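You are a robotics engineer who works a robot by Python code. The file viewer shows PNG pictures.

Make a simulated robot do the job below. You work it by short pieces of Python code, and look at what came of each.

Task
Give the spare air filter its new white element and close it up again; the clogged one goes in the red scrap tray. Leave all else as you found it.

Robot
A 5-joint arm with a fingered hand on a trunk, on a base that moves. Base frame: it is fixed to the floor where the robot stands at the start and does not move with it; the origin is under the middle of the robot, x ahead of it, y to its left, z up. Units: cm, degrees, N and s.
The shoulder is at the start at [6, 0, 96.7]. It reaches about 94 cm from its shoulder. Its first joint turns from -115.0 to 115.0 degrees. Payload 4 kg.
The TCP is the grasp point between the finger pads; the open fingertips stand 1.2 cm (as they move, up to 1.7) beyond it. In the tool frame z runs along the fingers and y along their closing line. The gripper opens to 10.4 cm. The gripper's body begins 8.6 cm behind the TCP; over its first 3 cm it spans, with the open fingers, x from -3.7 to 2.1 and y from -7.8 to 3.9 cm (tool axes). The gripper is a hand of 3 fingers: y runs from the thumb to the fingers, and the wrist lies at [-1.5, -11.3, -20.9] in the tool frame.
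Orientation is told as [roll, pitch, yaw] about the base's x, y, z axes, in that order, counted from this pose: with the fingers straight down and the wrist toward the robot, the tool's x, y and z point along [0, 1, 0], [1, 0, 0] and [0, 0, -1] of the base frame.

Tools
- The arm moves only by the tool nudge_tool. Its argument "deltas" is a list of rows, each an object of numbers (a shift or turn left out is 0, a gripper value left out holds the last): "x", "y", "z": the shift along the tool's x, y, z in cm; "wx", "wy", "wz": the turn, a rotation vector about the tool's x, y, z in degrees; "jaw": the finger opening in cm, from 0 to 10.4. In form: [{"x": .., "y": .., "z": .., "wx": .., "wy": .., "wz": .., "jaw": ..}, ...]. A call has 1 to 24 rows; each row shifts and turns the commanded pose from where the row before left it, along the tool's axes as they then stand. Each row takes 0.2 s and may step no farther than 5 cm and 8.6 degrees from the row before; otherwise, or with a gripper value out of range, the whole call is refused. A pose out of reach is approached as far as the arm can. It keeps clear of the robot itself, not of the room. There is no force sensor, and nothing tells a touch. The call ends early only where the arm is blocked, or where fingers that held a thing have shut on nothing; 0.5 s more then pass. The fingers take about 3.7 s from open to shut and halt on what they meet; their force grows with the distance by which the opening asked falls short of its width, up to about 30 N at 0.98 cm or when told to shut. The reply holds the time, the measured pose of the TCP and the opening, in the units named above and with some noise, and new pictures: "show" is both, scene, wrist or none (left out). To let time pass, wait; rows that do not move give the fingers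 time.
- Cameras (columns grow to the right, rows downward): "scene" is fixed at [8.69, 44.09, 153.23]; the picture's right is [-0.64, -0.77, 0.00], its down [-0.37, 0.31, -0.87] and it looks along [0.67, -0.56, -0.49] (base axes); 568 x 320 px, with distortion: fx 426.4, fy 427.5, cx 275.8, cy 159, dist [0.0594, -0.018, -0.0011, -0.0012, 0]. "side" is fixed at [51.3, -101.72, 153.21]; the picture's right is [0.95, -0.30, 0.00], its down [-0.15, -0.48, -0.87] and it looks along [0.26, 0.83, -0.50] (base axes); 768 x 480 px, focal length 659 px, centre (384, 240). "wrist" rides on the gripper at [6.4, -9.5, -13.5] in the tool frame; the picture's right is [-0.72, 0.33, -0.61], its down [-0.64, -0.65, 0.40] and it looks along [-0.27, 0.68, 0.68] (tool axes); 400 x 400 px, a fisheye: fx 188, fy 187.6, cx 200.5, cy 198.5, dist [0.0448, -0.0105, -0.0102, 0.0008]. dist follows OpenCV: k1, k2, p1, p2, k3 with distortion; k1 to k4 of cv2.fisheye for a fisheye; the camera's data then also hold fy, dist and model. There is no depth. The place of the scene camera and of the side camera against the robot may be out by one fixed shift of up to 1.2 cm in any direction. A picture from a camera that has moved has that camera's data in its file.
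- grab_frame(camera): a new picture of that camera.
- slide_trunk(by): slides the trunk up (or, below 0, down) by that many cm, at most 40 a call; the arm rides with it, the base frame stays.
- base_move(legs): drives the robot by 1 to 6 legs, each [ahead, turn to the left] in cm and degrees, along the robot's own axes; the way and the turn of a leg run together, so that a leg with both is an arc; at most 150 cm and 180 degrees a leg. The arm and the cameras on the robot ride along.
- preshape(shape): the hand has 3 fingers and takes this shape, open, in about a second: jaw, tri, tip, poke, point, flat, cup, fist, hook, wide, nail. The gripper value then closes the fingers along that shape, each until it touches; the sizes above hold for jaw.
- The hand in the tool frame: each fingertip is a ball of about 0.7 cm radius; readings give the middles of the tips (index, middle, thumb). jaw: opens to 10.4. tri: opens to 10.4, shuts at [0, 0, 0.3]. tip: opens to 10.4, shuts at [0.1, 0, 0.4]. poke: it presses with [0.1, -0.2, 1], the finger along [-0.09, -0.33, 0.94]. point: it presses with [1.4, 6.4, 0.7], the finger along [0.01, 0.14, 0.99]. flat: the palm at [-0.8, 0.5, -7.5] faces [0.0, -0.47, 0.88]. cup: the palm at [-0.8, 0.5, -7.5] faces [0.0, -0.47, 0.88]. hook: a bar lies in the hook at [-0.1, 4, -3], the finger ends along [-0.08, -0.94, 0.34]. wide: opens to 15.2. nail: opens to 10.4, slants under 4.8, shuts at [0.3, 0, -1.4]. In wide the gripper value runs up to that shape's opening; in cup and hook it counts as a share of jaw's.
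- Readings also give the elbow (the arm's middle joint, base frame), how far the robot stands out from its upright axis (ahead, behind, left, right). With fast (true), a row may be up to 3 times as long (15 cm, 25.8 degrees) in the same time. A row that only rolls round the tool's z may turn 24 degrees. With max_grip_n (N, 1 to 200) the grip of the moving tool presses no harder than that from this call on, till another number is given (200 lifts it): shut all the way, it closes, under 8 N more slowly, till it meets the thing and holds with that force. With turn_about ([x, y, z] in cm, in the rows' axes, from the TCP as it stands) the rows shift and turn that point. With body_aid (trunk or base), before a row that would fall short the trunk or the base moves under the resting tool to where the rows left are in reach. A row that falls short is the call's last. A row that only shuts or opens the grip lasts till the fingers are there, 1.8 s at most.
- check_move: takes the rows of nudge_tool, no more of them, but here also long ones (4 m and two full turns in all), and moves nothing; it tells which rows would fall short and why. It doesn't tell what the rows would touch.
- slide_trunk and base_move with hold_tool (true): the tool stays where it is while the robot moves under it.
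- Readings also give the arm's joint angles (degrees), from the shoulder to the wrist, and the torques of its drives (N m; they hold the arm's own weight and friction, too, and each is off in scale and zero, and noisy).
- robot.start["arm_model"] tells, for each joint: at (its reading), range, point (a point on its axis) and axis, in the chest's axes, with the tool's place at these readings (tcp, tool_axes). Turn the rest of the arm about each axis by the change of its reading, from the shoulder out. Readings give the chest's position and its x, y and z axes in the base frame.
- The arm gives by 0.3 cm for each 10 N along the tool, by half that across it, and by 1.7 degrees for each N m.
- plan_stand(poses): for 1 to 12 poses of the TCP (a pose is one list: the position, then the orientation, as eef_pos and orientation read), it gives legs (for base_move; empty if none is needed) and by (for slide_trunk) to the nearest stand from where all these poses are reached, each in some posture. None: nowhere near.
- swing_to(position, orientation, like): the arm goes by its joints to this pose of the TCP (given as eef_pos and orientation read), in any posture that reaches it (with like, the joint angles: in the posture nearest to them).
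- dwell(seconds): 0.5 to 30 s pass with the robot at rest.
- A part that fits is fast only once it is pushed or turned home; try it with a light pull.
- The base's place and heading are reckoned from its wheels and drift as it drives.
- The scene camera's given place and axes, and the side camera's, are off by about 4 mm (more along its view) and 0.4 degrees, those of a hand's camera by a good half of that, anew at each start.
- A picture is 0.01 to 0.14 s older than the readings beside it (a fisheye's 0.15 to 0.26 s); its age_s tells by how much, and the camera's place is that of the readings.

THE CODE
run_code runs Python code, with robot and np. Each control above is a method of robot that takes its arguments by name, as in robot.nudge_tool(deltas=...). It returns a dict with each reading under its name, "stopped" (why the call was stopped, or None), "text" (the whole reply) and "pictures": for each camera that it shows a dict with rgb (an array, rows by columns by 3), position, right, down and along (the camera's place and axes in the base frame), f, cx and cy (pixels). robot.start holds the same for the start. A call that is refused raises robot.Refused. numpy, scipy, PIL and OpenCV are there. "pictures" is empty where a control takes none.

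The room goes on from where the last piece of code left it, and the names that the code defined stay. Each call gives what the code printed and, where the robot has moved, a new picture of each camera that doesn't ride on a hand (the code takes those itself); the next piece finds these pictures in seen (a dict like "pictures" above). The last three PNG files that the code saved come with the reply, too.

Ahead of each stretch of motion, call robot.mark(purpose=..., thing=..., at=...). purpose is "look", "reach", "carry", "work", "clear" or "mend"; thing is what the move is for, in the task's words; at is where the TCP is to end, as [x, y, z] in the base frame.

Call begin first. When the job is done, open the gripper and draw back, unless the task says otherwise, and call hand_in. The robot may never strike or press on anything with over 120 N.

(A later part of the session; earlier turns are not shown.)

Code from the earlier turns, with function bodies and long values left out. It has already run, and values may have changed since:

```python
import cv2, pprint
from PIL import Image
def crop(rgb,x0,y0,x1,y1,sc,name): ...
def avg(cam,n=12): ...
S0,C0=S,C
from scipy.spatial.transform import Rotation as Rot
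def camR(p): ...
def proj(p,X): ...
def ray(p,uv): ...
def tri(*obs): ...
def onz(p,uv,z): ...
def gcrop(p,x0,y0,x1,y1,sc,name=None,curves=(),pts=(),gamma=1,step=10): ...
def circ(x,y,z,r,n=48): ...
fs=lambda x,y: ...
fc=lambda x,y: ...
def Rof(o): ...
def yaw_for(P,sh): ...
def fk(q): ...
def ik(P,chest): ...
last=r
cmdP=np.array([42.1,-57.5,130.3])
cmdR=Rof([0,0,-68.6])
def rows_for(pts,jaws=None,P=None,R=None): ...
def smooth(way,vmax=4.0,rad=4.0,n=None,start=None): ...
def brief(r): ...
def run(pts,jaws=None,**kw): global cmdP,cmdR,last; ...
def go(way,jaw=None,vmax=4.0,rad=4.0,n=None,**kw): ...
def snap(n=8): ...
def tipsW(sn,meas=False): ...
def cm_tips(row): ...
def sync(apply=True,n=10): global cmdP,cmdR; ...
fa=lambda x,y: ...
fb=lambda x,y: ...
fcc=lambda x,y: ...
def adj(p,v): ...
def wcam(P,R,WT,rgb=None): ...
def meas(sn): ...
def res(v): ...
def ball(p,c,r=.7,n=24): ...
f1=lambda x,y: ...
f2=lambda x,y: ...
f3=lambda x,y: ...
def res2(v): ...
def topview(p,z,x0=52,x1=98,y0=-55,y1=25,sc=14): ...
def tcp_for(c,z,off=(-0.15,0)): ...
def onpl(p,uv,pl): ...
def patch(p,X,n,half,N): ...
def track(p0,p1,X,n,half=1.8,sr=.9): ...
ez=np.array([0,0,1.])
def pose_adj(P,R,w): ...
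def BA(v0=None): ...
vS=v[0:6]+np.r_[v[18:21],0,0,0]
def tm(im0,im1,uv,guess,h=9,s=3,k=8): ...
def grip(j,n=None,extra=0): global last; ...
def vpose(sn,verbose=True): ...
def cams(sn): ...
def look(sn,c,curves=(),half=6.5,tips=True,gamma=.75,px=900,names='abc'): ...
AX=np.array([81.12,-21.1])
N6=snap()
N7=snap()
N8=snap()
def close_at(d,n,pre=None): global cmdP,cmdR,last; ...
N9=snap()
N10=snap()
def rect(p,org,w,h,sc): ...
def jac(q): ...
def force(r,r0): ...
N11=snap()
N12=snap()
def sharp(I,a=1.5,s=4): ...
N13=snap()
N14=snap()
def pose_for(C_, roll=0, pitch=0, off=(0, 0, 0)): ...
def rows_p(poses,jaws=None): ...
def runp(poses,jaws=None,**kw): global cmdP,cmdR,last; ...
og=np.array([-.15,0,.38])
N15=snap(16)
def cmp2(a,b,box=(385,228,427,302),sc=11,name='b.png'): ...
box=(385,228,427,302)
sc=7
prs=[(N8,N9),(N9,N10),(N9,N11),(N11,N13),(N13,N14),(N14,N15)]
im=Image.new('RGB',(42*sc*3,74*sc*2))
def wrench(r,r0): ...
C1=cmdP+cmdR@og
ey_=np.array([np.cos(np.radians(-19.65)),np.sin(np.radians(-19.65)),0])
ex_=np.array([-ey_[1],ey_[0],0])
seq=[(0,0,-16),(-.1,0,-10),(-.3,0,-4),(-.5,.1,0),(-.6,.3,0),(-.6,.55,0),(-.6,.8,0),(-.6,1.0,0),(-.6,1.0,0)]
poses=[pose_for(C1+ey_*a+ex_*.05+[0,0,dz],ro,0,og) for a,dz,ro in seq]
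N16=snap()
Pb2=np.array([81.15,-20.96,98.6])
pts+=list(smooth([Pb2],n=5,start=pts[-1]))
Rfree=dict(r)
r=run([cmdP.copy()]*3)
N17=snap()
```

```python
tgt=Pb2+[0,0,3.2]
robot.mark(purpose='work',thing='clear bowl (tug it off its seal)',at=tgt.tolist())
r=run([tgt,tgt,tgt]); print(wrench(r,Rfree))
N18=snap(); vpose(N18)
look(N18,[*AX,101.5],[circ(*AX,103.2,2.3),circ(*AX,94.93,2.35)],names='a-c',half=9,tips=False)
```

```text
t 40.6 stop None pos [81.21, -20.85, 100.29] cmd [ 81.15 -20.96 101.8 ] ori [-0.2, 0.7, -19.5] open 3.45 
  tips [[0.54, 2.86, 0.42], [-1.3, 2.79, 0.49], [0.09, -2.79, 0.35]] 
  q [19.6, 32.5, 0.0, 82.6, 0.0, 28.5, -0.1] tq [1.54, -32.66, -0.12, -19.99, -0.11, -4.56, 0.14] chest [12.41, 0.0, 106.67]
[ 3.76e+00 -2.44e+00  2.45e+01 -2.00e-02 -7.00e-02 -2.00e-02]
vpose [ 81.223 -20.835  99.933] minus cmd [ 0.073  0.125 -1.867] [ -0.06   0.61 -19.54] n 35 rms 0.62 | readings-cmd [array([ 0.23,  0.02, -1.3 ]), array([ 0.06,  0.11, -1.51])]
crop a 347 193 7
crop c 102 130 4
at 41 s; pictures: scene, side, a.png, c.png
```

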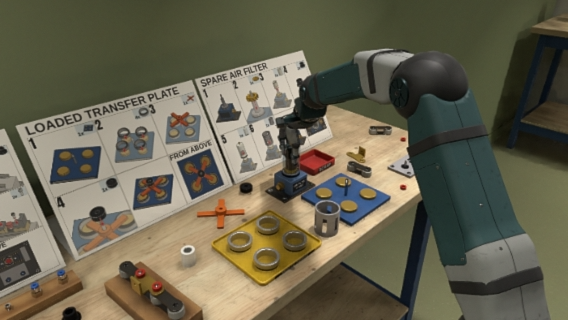

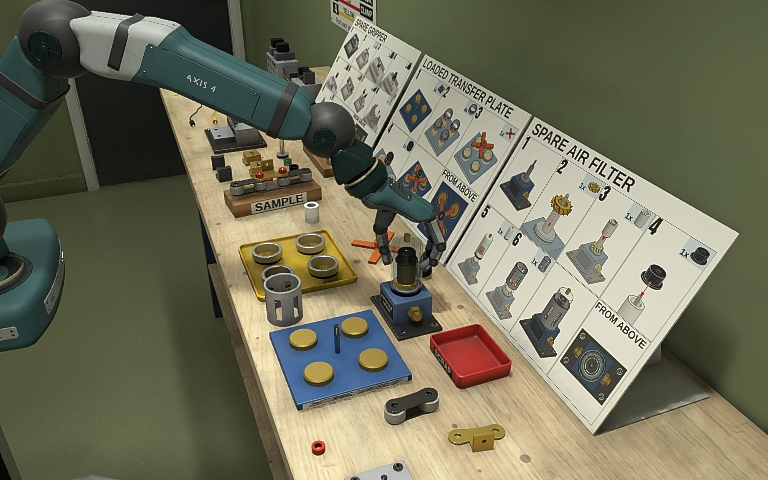

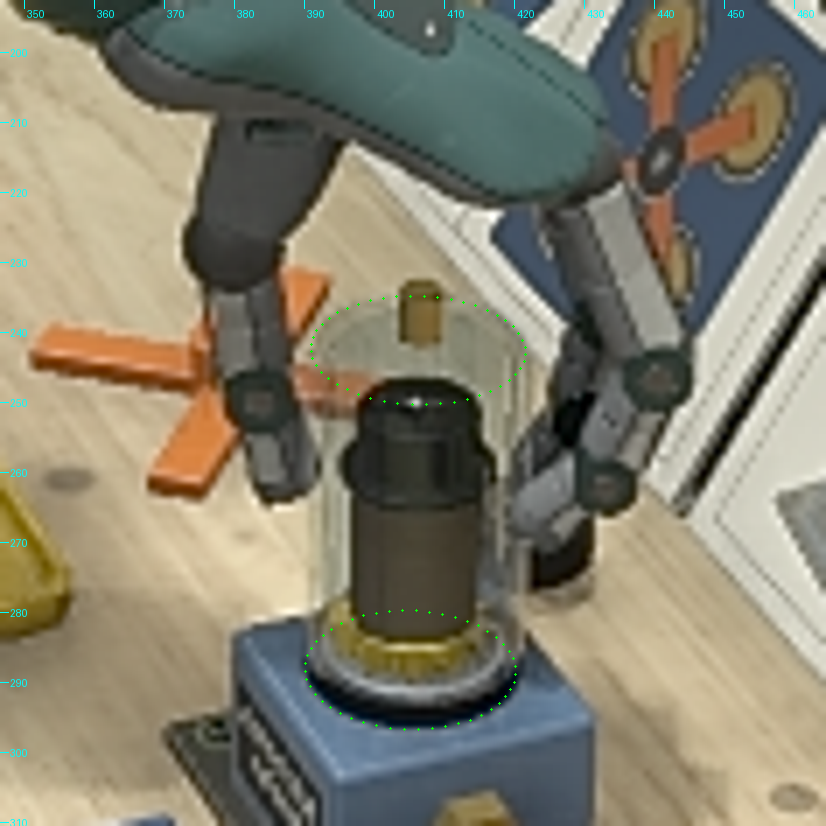

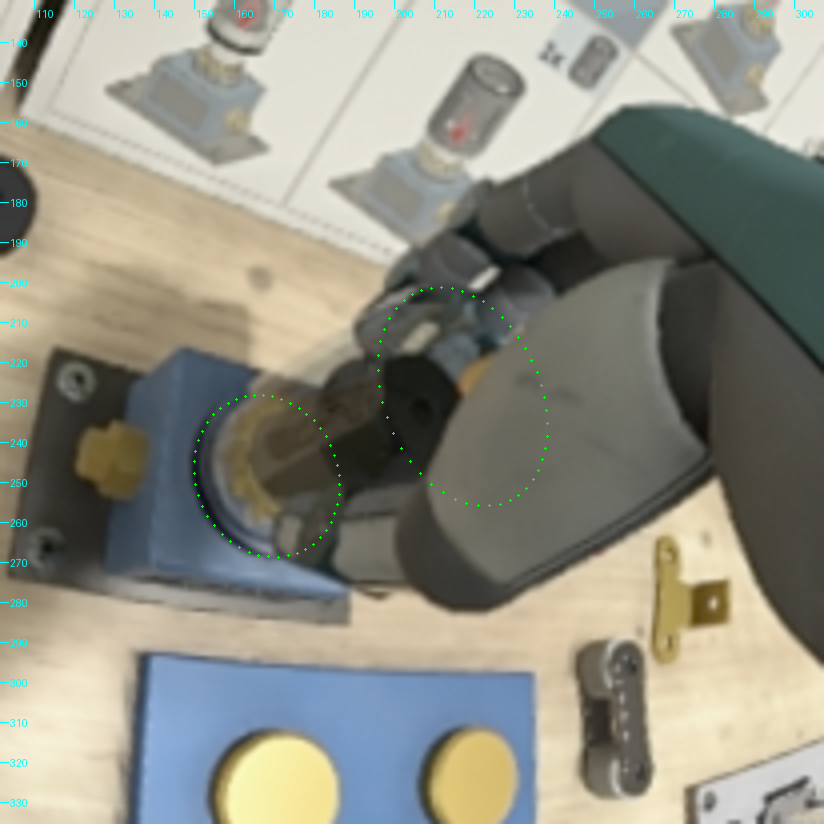

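```python
sync(True,6)
P_=cmdP.copy()
seq=[(-.5,0),(-1.0,0),(-1.4,.2),(-1.5,.5),(-1.5,.8),(-1.5,1.1),(-1.5,1.1)]
pts=[P_+ey_*a+[0,0,dz] for a,dz in seq]
robot.mark(purpose='work',thing='clear bowl (rock and pull it off its seal)',at=pts[-1].tolist())
r=run(pts); print(wrench(r,Rfree))
N19=snap(); vpose(N19)
print(tm(N11['S']['rgb'],N19['S']['rgb'],(406.5,237),(406.5,237),5,2,16))
look(N19,[*AX,101.5],[circ(*AX,103.2,2.3),circ(*AX,94.93,2.35)],names='a-c',half=9,tips=False)
```

```text
sync [ 81.192 -20.966 101.812] was [ 81.15 -20.96 101.8 ] [-1.9000e-02  2.4000e-02 -1.9684e+01] was yaw -19.671 rms 0.074 36
t 42.1 stop None pos [80.5, -20.48, 101.67] cmd [ 79.78 -20.46 102.91] ori [0.0, 0.5, -19.6] open 3.77 
  tips [[0.76, 3.49, 0.46], [-1.43, 3.41, 0.6], [0.23, -2.02, 0.16]] 
  q [19.6, 29.9, 0.0, 84.5, 0.0, 28.9, 0.0] tq [2.16, -31.88, 0.06, -14.47, -0.1, -0.21, -0.09] chest [12.63, -0.13, 106.67]
[-1.597e+01  3.160e+00  2.596e+01  1.000e-02  1.000e-02 -5.000e-02]
vpose [ 80.538 -20.565 101.041] minus cmd [ 0.759 -0.104 -1.871] [ -0.06   0.55 -19.55] n 40 rms 0.62 | readings-cmd [array([ 0.74, -0.03, -1.27]), array([ 0.72, -0.02, -1.24])]
(array([-0.0625,  0.    ]), np.float32(0.9826101))
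crop a 347 193 7
crop c 106 135 4
at 42 s; pictures: scene, side, a.png, c.png
```

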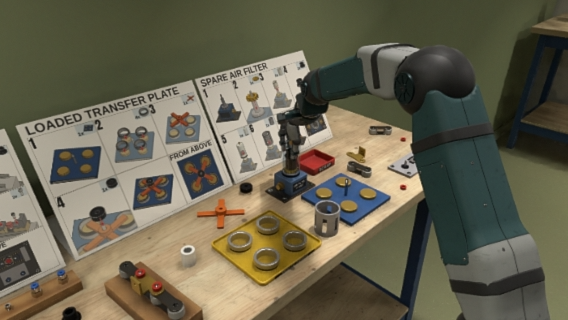

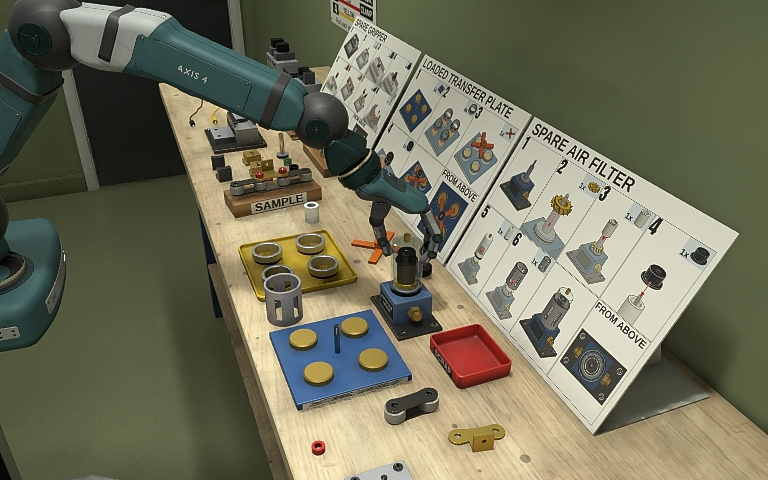

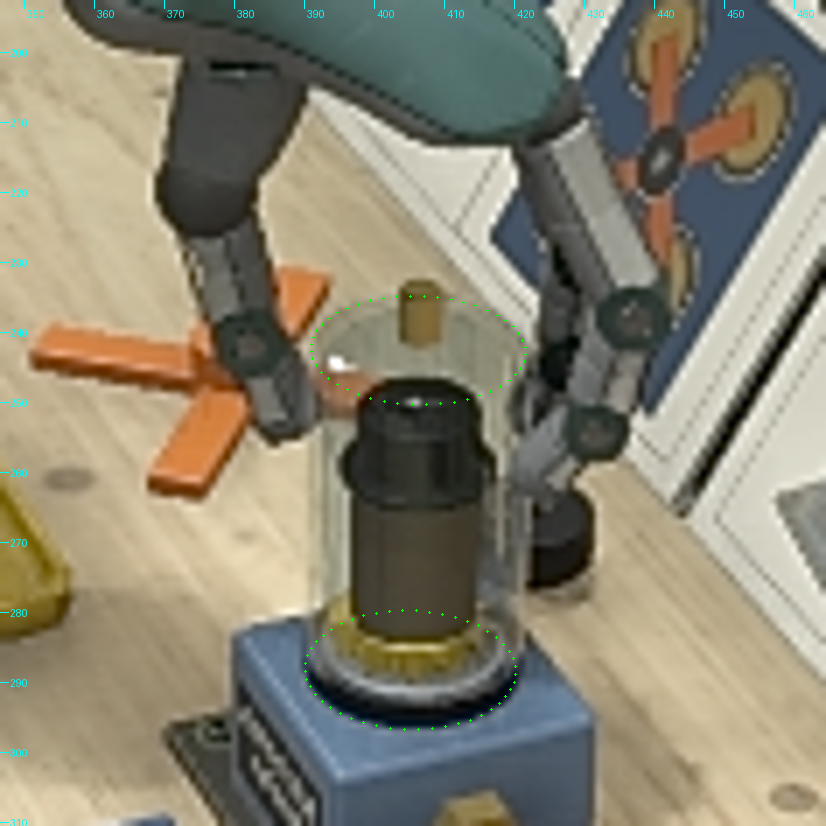

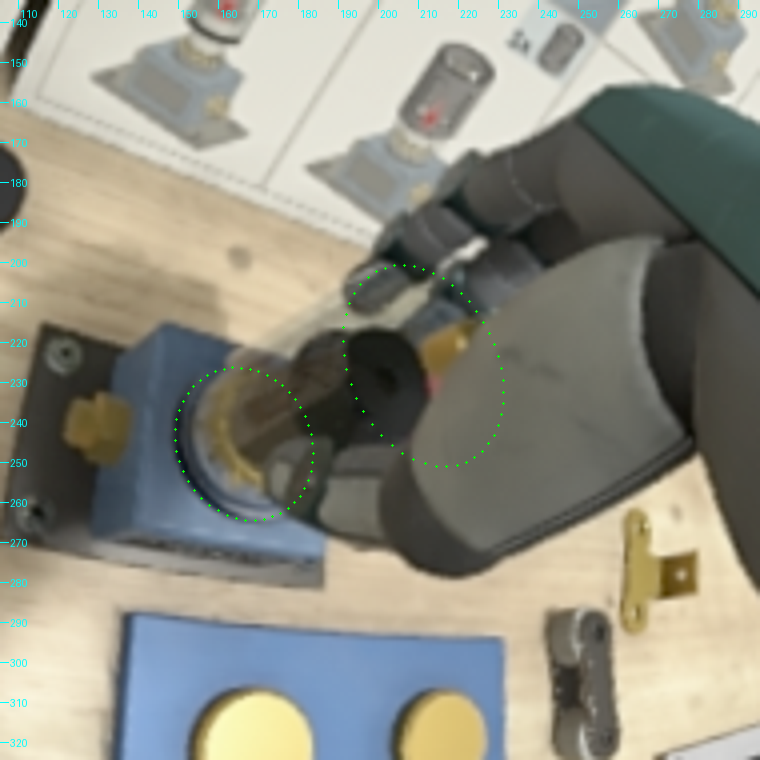

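```python
sync(True,6)
Cc=np.array([81.12,-21.1,101.35])
C_=cmdP+cmdR@og
seq=[(C_+(Cc-C_)*.5,0),(Cc,-2),(Cc,-8),(Cc,-15),(Cc,-22),(Cc,-26),(Cc,-26)]
poses=[pose_for(c,ro,0,og) for c,ro in seq]
robot.mark(purpose='work',thing='clear bowl (twist it loose)',at=pose_for(Cc,-42,0,og)[0].tolist())
r=runp(poses); print(wrench(r,Rfree))
N20=snap(16); vpose(N20)
r=runp([pose_for(Cc,ro,0,og) for ro in (-31,-37,-42,-42)]); print(wrench(r,Rfree))
N21=snap(16); vpose(N21)
def tipang(s):
    t=np.array(s['r']['fingertips'])@Rof(s['r']['orientation']).T+s['vP']; d=t[:,:2]-AX; return np.degrees(np.arctan2(d[:,1],d[:,0])).round(1),np.hypot(*d.T).round(2),t[:,2].round(2)
for s in (N14,N15,N16,N19,N20,N21): print(*tipang(s))
look(N21,[*AX,101.5],[circ(*AX,103.2,2.3),circ(*AX,94.93,2.35)],names='a-c',half=9,tips=False)
cmp2(N20['S'],N21['S'])
```

```text
sync [ 79.837 -20.486 102.872] was [ 79.779 -20.461 102.912] [-2.0000e-03 -3.6000e-02 -1.9703e+01] was yaw -19.663 rms 0.086 36
t 43.6 stop None pos [81.1, -20.86, 101.67] cmd [ 81.13 -20.85 101.68] ori [-15.1, 2.7, 1.7] open 3.6 
  tips [[0.69, 2.86, 0.43], [-1.07, 2.88, 0.47], [0.89, -2.44, 0.31]] 
  q [18.4, 32.1, 0.0, 81.2, 0.0, 29.8, -25.4] tq [2.06, -20.34, 0.09, -12.08, -0.1, -2.58, -0.42] chest [12.11, 0.12, 106.63]
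[ 3.9  -3.79  6.15 -0.03 -0.04  0.25]
vpose [ 81.059 -21.021 101.411] minus cmd [-0.067 -0.167 -0.266] [-13.35   2.25  -0.71] n 38 rms 1.18 | readings-cmd [array([-0.1 , -0.05,  0.04]), array([-0.03, -0.01, -0.01])]
t 44.7 stop None pos [81.05, -20.72, 101.7] cmd [ 81.08 -20.81 101.63] ori [-24.2, 6.4, 15.1] open 3.58 
  tips [[0.7, 2.71, 0.43], [-1.22, 2.95, 0.48], [0.53, -2.69, 0.3]] 
  q [17.1, 31.3, 0.0, 82.9, 0.0, 28.0, -41.6] tq [-0.52, -19.49, 0.03, -12.06, -0.11, -2.63, -0.3] chest [12.06, 0.08, 106.62]
[ 6.07 -0.29  5.   -0.02 -0.02  0.19]
vpose [ 81.061 -20.694 101.416] minus cmd [-0.016  0.116 -0.219] [-23.93   6.32  14.82] n 31 rms 0.66 | readings-cmd [array([-0.21,  0.18, -0.09]), array([-0.03,  0.09,  0.07])]
[  0.9 -36.4 151. ] [3.   2.99 2.72] [101.96 101.86 102.06]
[  5.5 -29.8 159.6] [2.96 3.01 2.73] [101.83 102.29 101.98]
[  2.2 -33.3 154.6] [2.91 3.03 2.71] [102.12 102.09 102.31]
[  1.6 -42.3 149.3] [2.96 2.9  2.8 ] [100.55 100.41 100.9 ]
[ 14.6 -19.2 162.9] [2.84 3.01 2.66] [100.68 101.1  101.  ]
[ 33.2  -1.7 179.1] [2.8  3.12 2.79] [100.44 101.15 101.23]
crop a 347 193 7
crop c 100 144 4
at 45 s; pictures: scene, side, a.png, c.png, b.png
```

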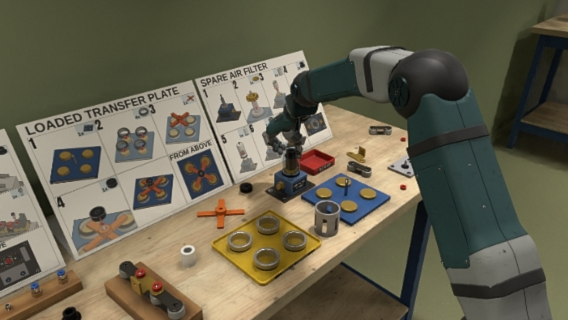

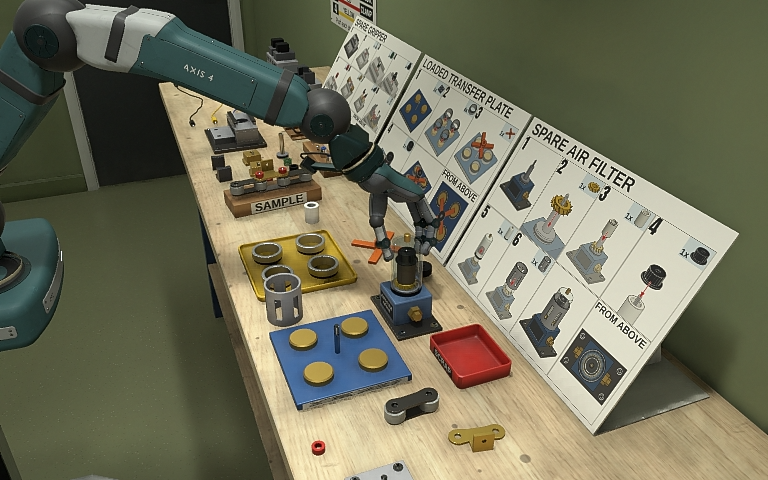

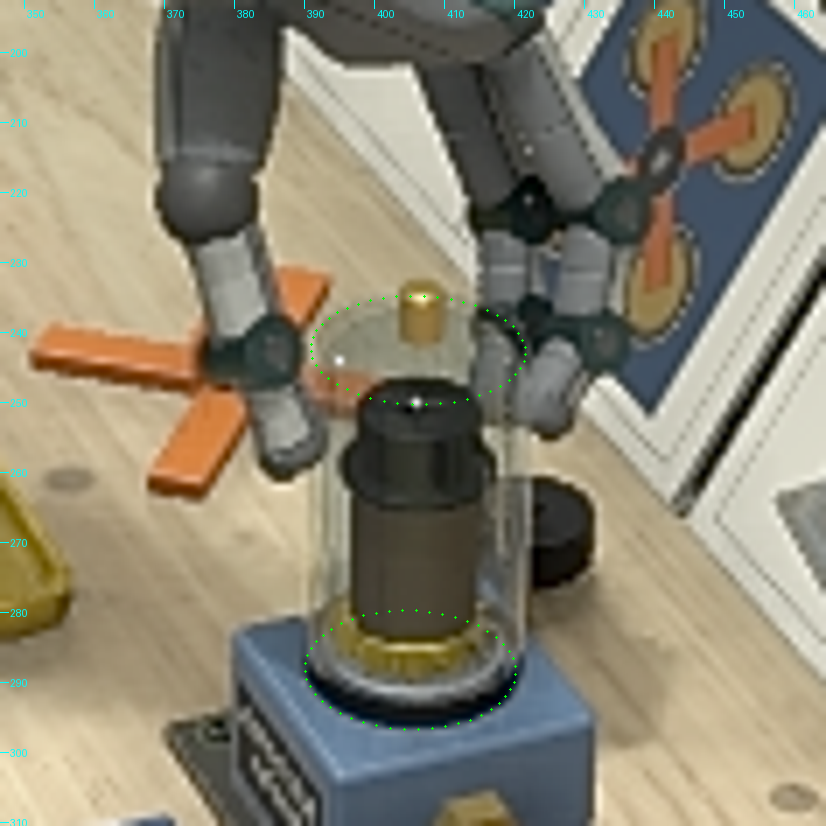

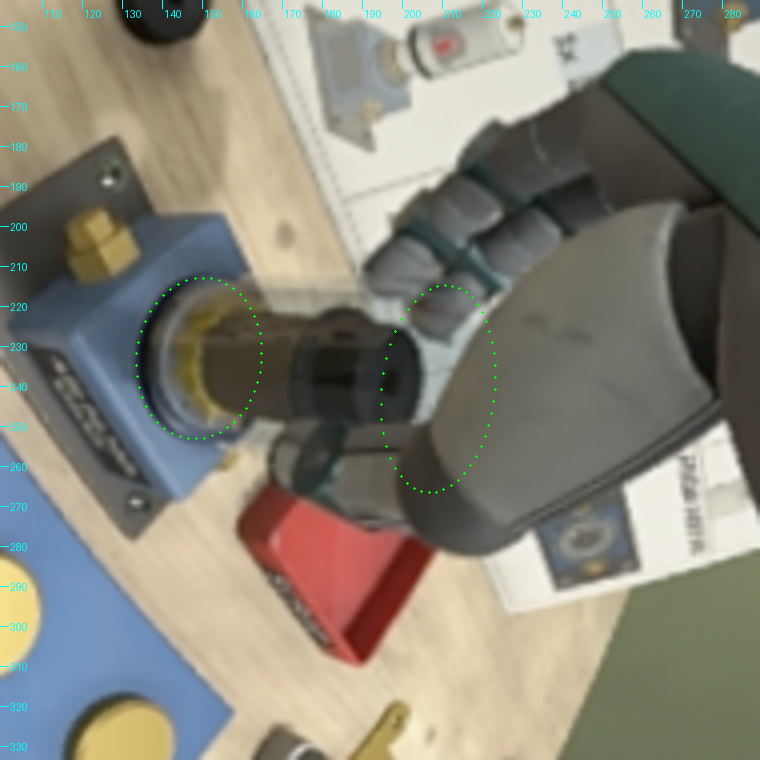

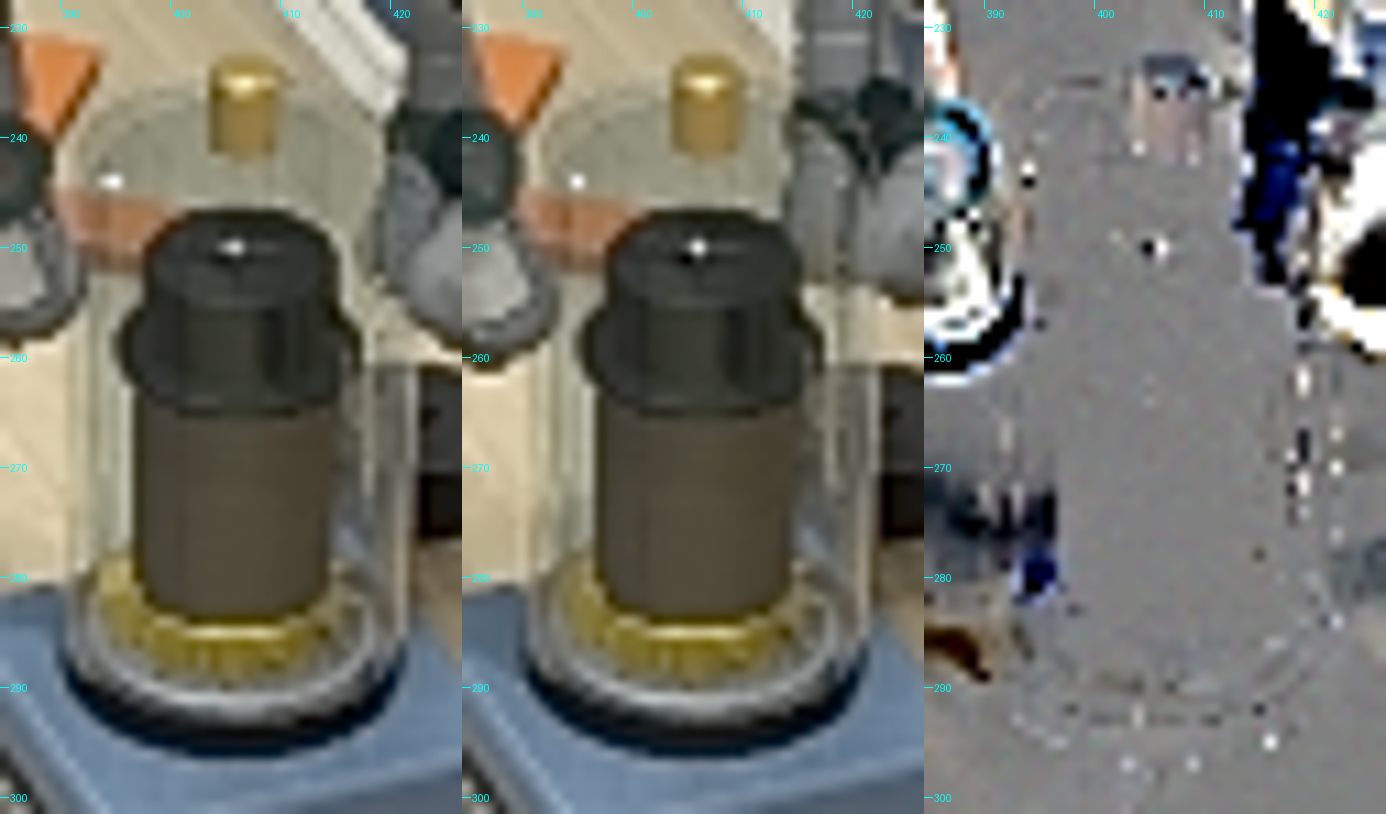

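```python
def subshift(a,b,mask):
    A=cv2.GaussianBlur(a.astype(np.float32).mean(2),(0,0),.8); B=cv2.GaussianBlur(b.astype(np.float32).mean(2),(0,0),.8); gy,gx=np.gradient((A+B)/2)
    M=np.c_[-gx[mask],-gy[mask],A[mask],np.ones(mask.sum())]; s=np.linalg.lstsq(M,(B-A)[mask],rcond=None)[0]; return s[:2].round(3),np.std((B-A)[mask]-M@s).round(2)
mk=np.zeros((480,768),bool); mk[291:299,394:417]=True
mk2=np.zeros((480,768),bool); mk2[233:239,395:402]=True
for n,s in (('N9',N9),('N11',N11),('N13',N13),('N14',N14),('N15',N15),('N16',N16),('N17',N17),('N18',N18),('N19',N19),('N20',N20),('N21',N21)): print(n,subshift(N8['S']['rgb'],s['S']['rgb'],mk),subshift(N8['S']['rgb'],s['S']['rgb'],mk2))
th=np.radians(4.2); fx_=np.array([np.cos(th),np.sin(th),0]); fy_=np.array([-np.sin(th),np.cos(th),0])
def face(p,d=3.15):
    A,B=np.meshgrid(np.arange(-4,4,1/70),np.arange(0,5,1/70)); X=np.r_[AX,95.2]-fx_*d-A.reshape(-1,1)*fy_-B.reshape(-1,1)*ez; uv=proj(p,X).astype(np.float32)
    return cv2.remap(p['rgb'],uv[:,0].reshape(A.shape),uv[:,1].reshape(A.shape),cv2.INTER_LANCZOS4)
I=np.vstack([np.hstack([face(cams(N7)[2]),face(cams(N6)[2])]),np.hstack([face(cams(N21)[2]),face(adj(S0,vS))])]).astype(np.float32); sharp(I*1.3,1.5,6).save('a.png')
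```

```text
N9 (array([-0.017,  0.004]), np.float64(0.43)) (array([-0.016,  0.035]), np.float64(0.28))
N11 (array([-0.014,  0.003]), np.float64(0.5)) (array([-0.013, -0.03 ]), np.float64(0.38))
N13 (array([ 0.006, -0.006]), np.float64(0.58)) (array([-0.018,  0.008]), np.float64(0.81))
N14 (array([ 0.011, -0.002]), np.float64(0.34)) (array([-0.024,  0.007]), np.float64(0.58))
N15 (array([ 0.004, -0.   ]), np.float64(0.35)) (array([-0.053,  0.074]), np.float64(0.5))
N16 (array([-0.014, -0.008]), np.float64(0.77)) (array([-0.005, -0.003]), np.float64(0.92))
N17 (array([-0.051,  0.058]), np.float64(2.42)) (array([-0.016,  0.062]), np.float64(0.57))
N18 (array([-0.013, -0.002]), np.float64(1.07)) (array([-0.017, -0.037]), np.float64(0.91))
N19 (array([-0.04 , -0.005]), np.float64(1.07)) (array([ 0.01 , -0.031]), np.float64(0.84))
N20 (array([-0.019, -0.02 ]), np.float64(0.97)) (array([0.014, 0.031]), np.float64(0.74))
N21 (array([-0.037, -0.06 ]), np.float64(1.43)) (array([ 0.017, -0.028]), np.float64(1.38))
at 45 s; pictures: a.png
```

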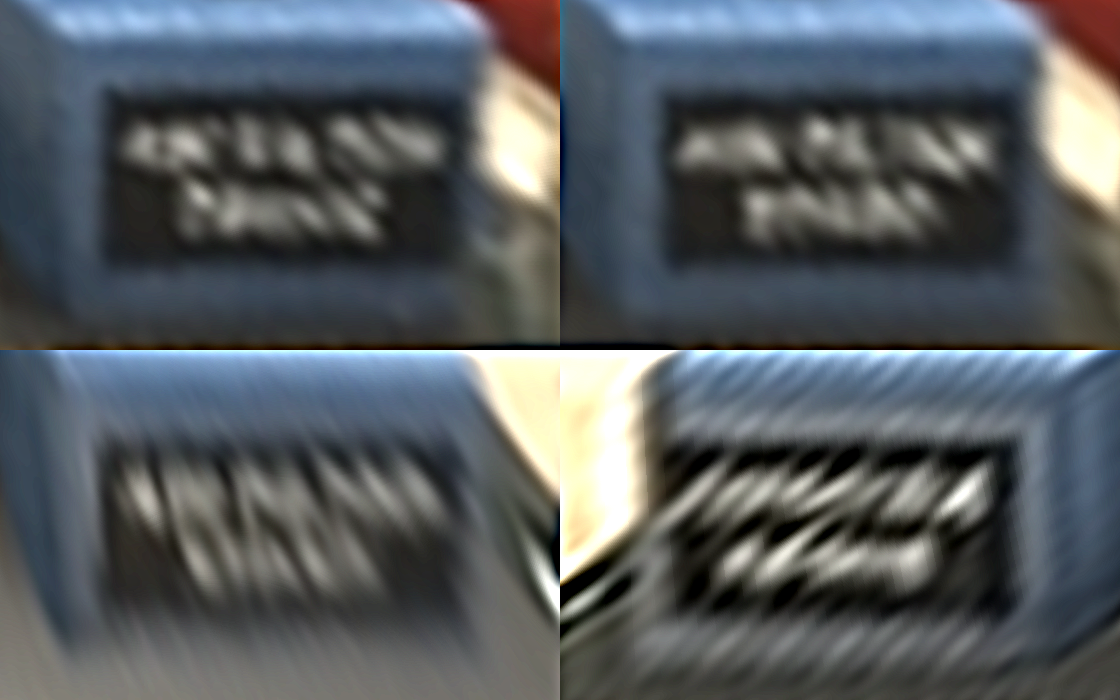

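```python
def pitch_for(ro,k=.75): return k*(np.degrees(np.arctan(0.7535/np.cos(np.radians(ro))))-37.0)
def roll_path(r0,r1,c0,c1,off,k0=.75,k1=.75,step=8.2,fr=.3):
    u=np.linspace(0,1,121); c0=np.array(c0,float); c1=np.array(c1,float)
    f=lambda t:pose_for(c0+(c1-c0)*min(1,t/fr),r0+(r1-r0)*t,pitch_for(r0+(r1-r0)*t,k0+(k1-k0)*t),off)
    Rs=[f(t)[1] for t in u]; s=np.r_[0,np.cumsum([np.linalg.norm(Rot.from_matrix(a.T@b).as_rotvec(degrees=True)) for a,b in zip(Rs,Rs[1:])])]
    n=int(np.ceil(s[-1]/step))+1; v=np.ones(n); v[0]=v[-1]=.5
    return [f(t) for t in np.interp(np.cumsum(v)/v.sum()*s[-1],s,u)]
def rise(s): return round(float(-subshift(N8['S']['rgb'],s['S']['rgb'],mk)[0][1]/5.35),3), (-tm(N8['S']['rgb'],s['S']['rgb'],(405,294),(405,294),3,3,16)[0]/5.35).round(3)
sync(True,8)
Cb=np.array([81.15,-21.12,101.1])
back=roll_path(-42,55,cmdP+cmdR@og,Cb,og,k0=0)
print(len(back),robot.check_move(deltas=rows_p(back)[0])['text'])
robot.mark(purpose='work',thing='clear bowl (unscrew it)',at=pose_for(Cb,-55,pitch_for(55),og)[0].tolist())
r=grip(6.0)
r=runp(back,[6.0]*(len(back)-1)+[5.4]); Rf55=dict(r)
r=grip(0,200); print(wrench(r,Rf55))
N22=snap(); vpose(N22); print(rise(N22),*tipang(N22))
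look(N22,[*AX,101.5],[circ(*AX,103.2,2.3),circ(*AX,94.93,2.35)],names='a-c',half=9,tips=True)
```

```text
sync [ 81.042 -20.805 101.658] was [ 81.077 -20.81  101.634] [-23.911   7.082  15.447] was yaw 15.404 rms 0.086 48
14 every row is in reach
fingertips at the last pose, as now bent (base frame): [[83.1, -23.3, 101.4], [81.8, -24.0, 100.2], [80.3, -18.5, 101.7]]
t 45.9 stop None pos [81.0, -20.82, 101.74] cmd [ 81.04 -20.81 101.66] ori [-24.2, 7.1, 15.4] open 5.98 
  tips [[0.58, 3.77, 0.36], [-1.04, 3.76, 0.41], [0.12, -3.94, 0.4]] 
  q [17.3, 31.7, 0.0, 82.3, 0.0, 28.9, -42.2] tq [0.6, -14.79, 0.09, -8.17, -0.07, -0.58, -0.05] chest [12.09, 0.1, 106.63]
t 49.2 stop None pos [81.17, -21.16, 101.5] cmd [ 81.06 -21.19 101.49] ori [38.1, 2.9, -62.7] open 5.24 
  tips [[0.61, 3.3, 0.51], [-1.08, 3.45, 0.42], [-0.01, -3.31, 0.32]] 
  q [21.9, 26.1, 0.0, 100.0, 0.0, 5.2, 55.0] tq [0.36, -13.39, -0.13, -7.88, -0.09, -0.82, -0.06] chest [12.08, 0.1, 106.62]
t 50.3 stop None pos [81.16, -21.15, 101.47] cmd [ 81.06 -21.19 101.49] ori [38.0, 3.0, -62.7] open 3.98 
  tips [[0.59, 2.83, 0.35], [-1.08, 2.96, 0.21], [-0.03, -2.78, 0.29]] 
  q [21.9, 26.1, 0.0, 100.0, 0.0, 5.2, 54.9] tq [1.19, -13.64, -0.13, -7.84, -0.12, -0.78, -0.11] chest [12.09, 0.11, 106.62]
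[-1.16 -0.99  0.43 -0.01  0.    0.04]
vpose [ 81.096 -21.152 101.178] minus cmd [ 0.04   0.04  -0.313] [ 38.04   2.95 -62.77] n 31 rms 0.79 | readings-cmd [array([0.2 , 0.04, 0.01]), array([ 0.1 ,  0.04, -0.02])]
(-0.047, array([ 0.21 , -0.012])) [-50.2 -77.3 115. ] [2.94 3.05 2.76] [101.12 100.19 101.08]
crop a 347 193 7
crop c 94 136 4
at 50 s; pictures: scene, side, a.png, c.png
```

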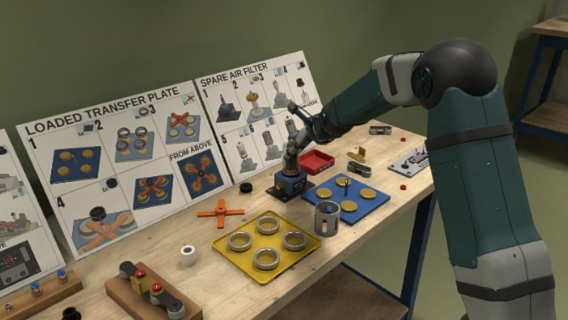

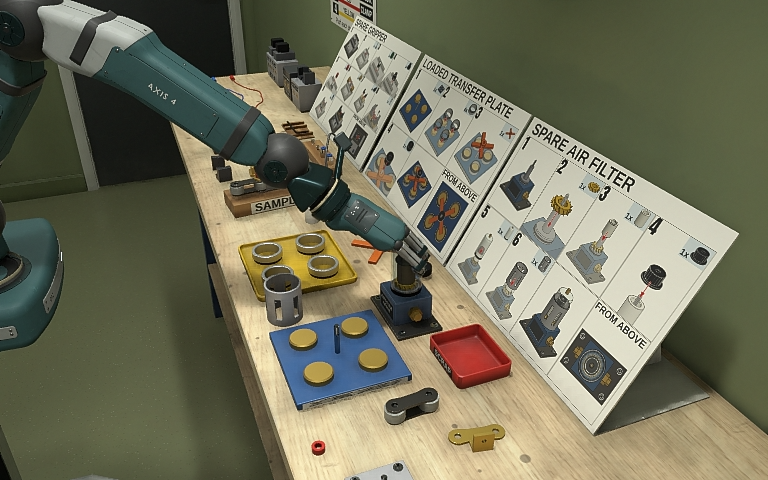

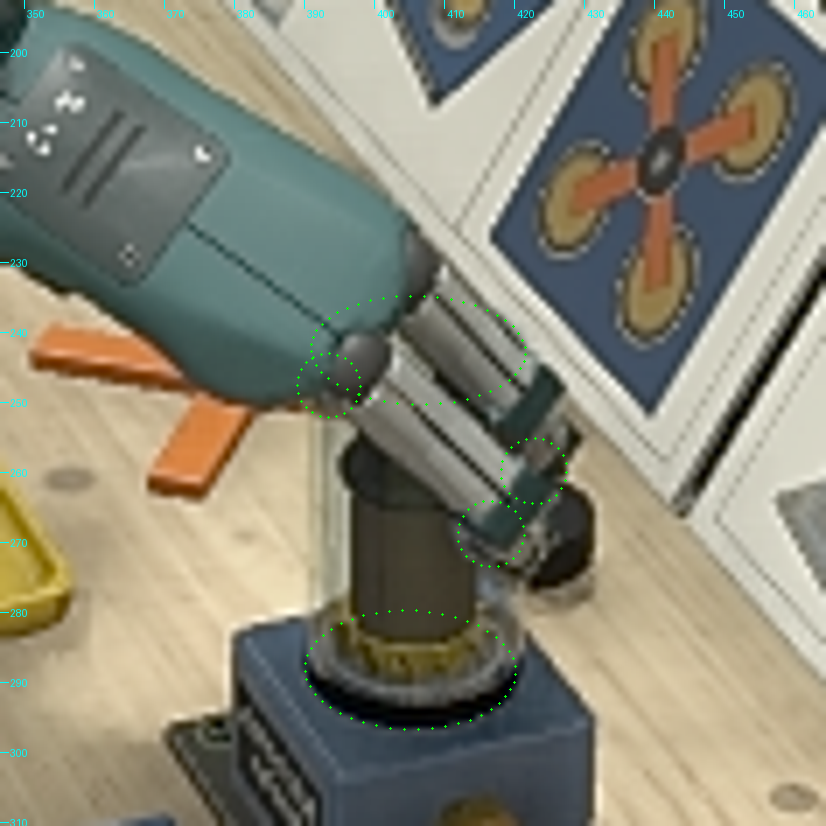

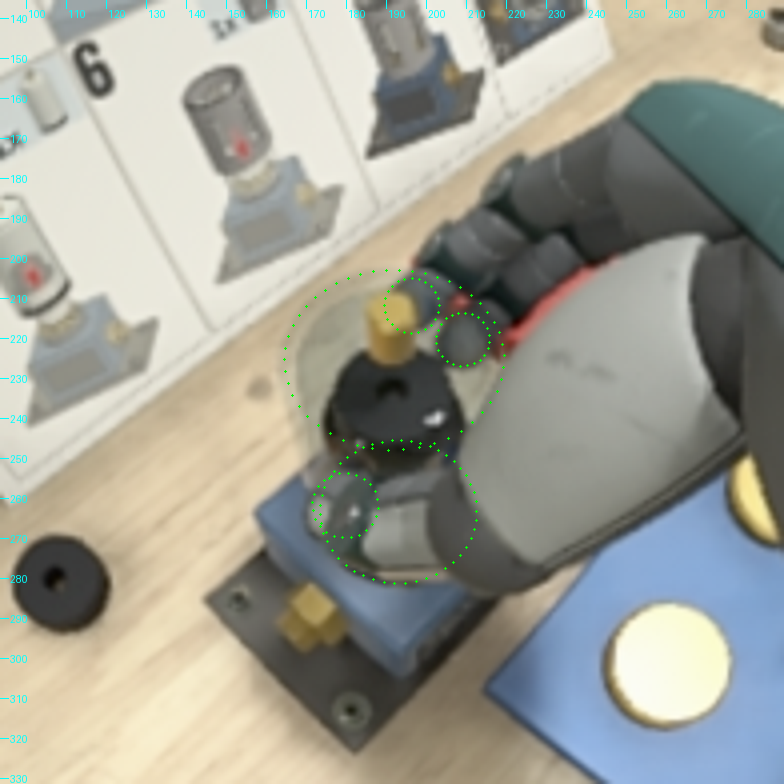

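```python
up_=np.array([0,0,.25])
r=runp(roll_path(55,0,Cb,Cb+up_,og)); print(wrench(r,Rfree))
N23=snap(12); vpose(N23); print(rise(N23),*tipang(N23))
look(N23,[*AX,101.5],[circ(*AX,103.2,2.3),circ(*AX,94.93,2.35)],names='--c',half=9,tips=False)
cmp2(N11['S'],N23['S'])
```

```text
t 52.4 stop None pos [81.14, -21.03, 101.7] cmd [ 81.2  -20.98 101.73] ori [0.1, 0.1, -19.8] open 3.7 
  tips [[0.63, 2.83, 0.42], [-1.22, 2.82, 0.47], [-0.1, -2.77, 0.32]] 
  q [19.7, 31.9, 0.0, 81.8, 0.0, 29.2, 0.0] tq [-2.48, -15.9, -0.06, -8.94, -0.11, -1.18, -0.02] chest [12.1, 0.0, 106.55]
[ 3.49  3.71  0.27 -0.    0.03  0.16]
vpose [ 81.143 -21.023 101.433] minus cmd [-0.058 -0.045 -0.297] [  1.43  -0.21 -21.7 ] n 38 rms 0.85 | readings-cmd [array([-0.11,  0.  , -0.05]), array([-0.06, -0.05, -0.03])]
(0.026, array([-0.012,  0.012])) [ -5.7 -41.8 160.6] [2.91 3.04 2.78] [101.01 100.96 101.12]
crop c 98 140 4
at 52 s; pictures: scene, side, c.png, b.png
```

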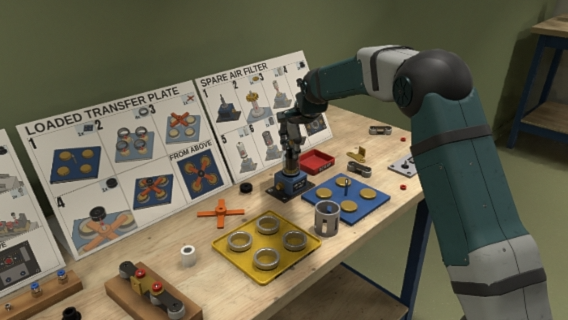

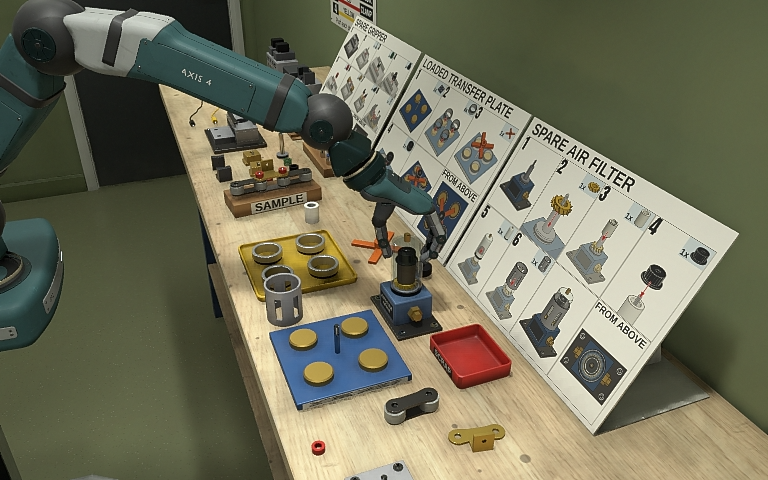

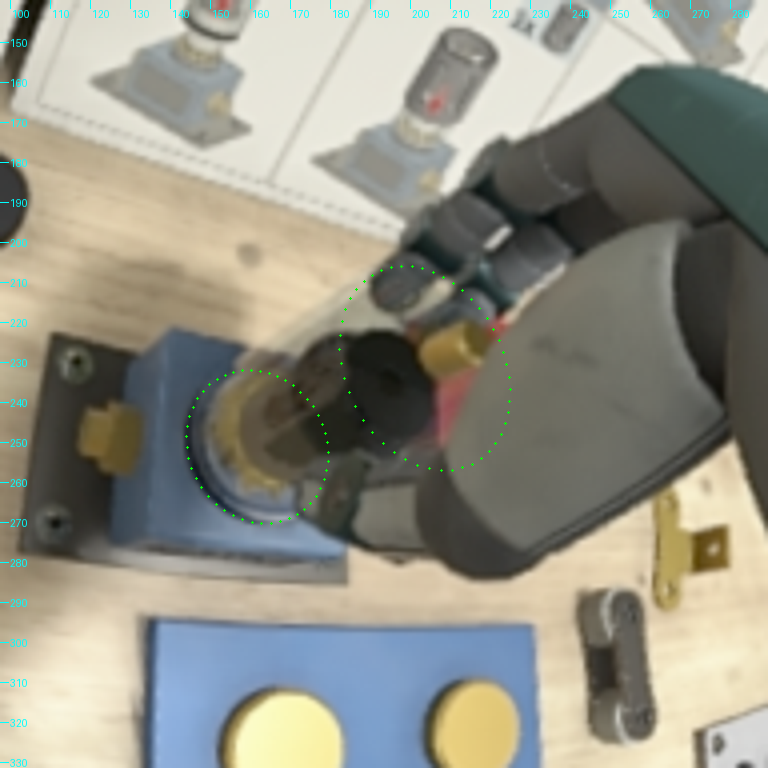

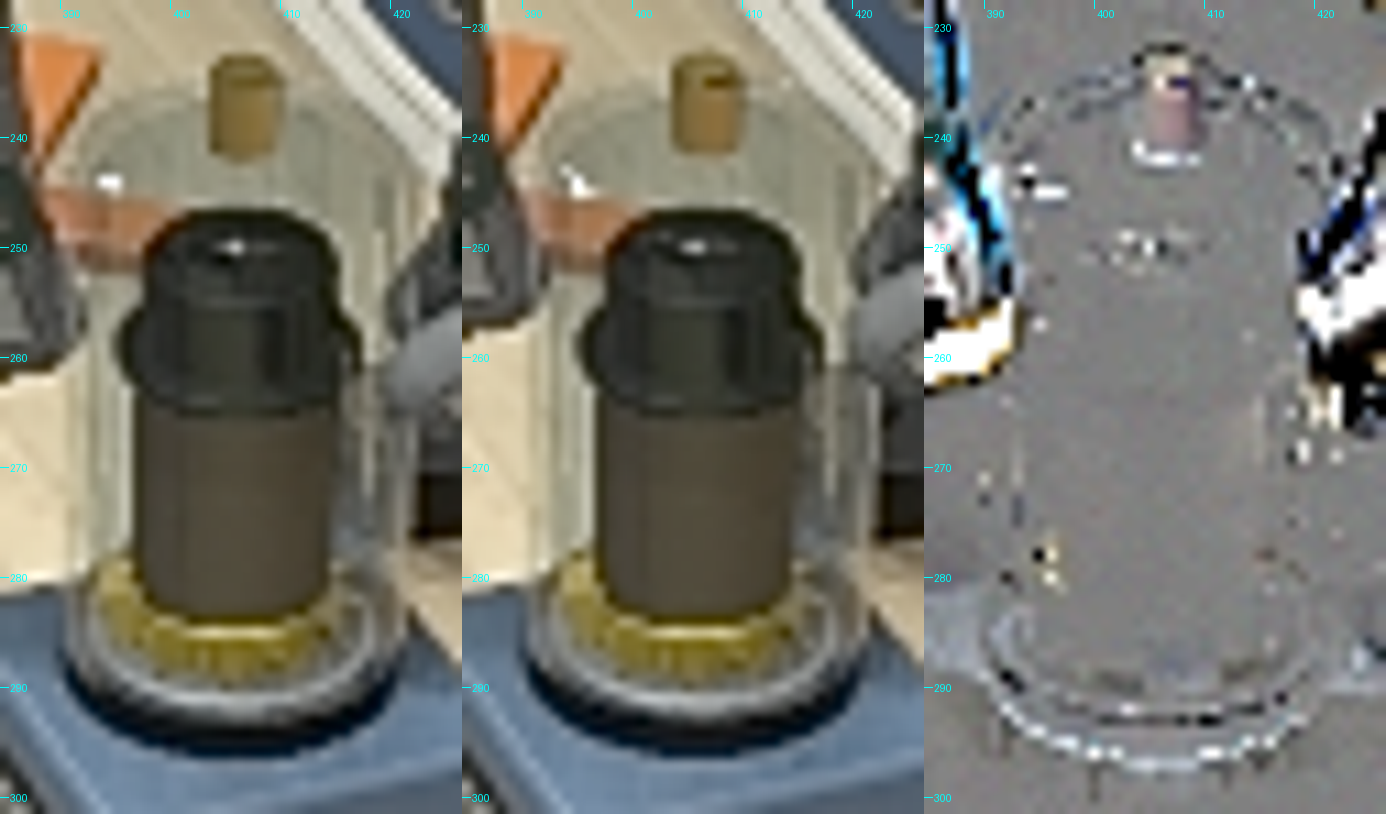

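```python
def nub(s,y0=225,y1=246):
    I=s['S']['rgb'][y0:y1,398:415].astype(float); w=(I[...,0]-I[...,2])/(I[...,0]+I[...,2]+1); w=np.clip((w-.24)/.08,0,1); ys,xs=np.mgrid[y0:y1,398:415]; return (w*xs).sum()/w.sum(),(w*ys).sum()/w.sum(),w.sum()
def ringv(s):
    I=s['S']['rgb'][284:301,401:410].astype(float)[...,2].mean(1); g=np.diff(I); i0=int(np.argmin(I[4:]))+4; w=np.clip(g[i0:i0+4],0,None); return round(float(284+i0+.5+(w*np.arange(len(w))).sum()/w.sum()),2)
r=runp(roll_path(0,-55,Cb+up_,Cb+up_*1.8,og)); print(wrench(r,Rfree))
N24=snap(12); vpose(N24); print(rise(N24),*tipang(N24))
for s in (N7,N8,N15,N20,N21,N22,N23,N24): print(np.round(nub(s),2),ringv(s))
look(N24,[*AX,101.5],[circ(*AX,103.2,2.3),circ(*AX,94.93,2.35)],names='--c',half=9,tips=False)
cmp2(N15['S'],N24['S'])
```

```text
t 54.6 stop None pos [81.2, -20.82, 101.81] cmd [ 81.01 -20.79 101.76] ori [-37.9, 2.6, 24.2] open 3.6 
  tips [[0.7, 2.81, 0.38], [-1.1, 2.74, 0.41], [0.36, -2.87, 0.29]] 
  q [16.6, 26.7, 0.0, 95.0, 0.0, 9.4, -54.7] tq [-1.97, -13.47, -0.12, -6.67, -0.12, -0.26, -0.11] chest [12.12, 0.0, 106.56]
[ 1.48  3.4  -3.33 -0.02  0.04  0.27]
vpose [ 81.135 -20.835 101.602] minus cmd [ 0.121 -0.04  -0.154] [-37.63   2.83  23.84] n 26 rms 0.84 | readings-cmd [array([ 0.05, -0.05, -0.06]), array([ 0.19, -0.03,  0.05])]
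(0.039, array([-0.035,  0.012])) [  35.     7.1 -162.8] [2.95 3.01 2.79] [100.75 101.83 101.28]
[406.71 237.25  56.03] 296.32
[406.56 237.27  54.72] 296.32
[406.77 237.28  56.5 ] 296.32
[406.72 237.17  55.1 ] 296.32
[406.79 237.18  54.76] 296.3
code41:3: RuntimeWarning: invalid value encountered in scalar divide
  I=s['S']['rgb'][y0:y1,398:415].astype(float); w=(I[...,0]-I[...,2])/(I[...,0]+I[...,2]+1); w=np.clip((w-.24)/.08,0,1); ys,xs=np.mgrid[y0:y1,398:415]; return (w*xs).sum()/w.sum(),(w*ys).sum()/w.sum(),w.sum()
[nan nan  0.] 296.33
[406.74 236.96  55.01] 296.27
[407.03 236.26  63.06] 296.21
crop c 97 143 4
at 55 s; pictures: scene, side, c.png, b.png
```

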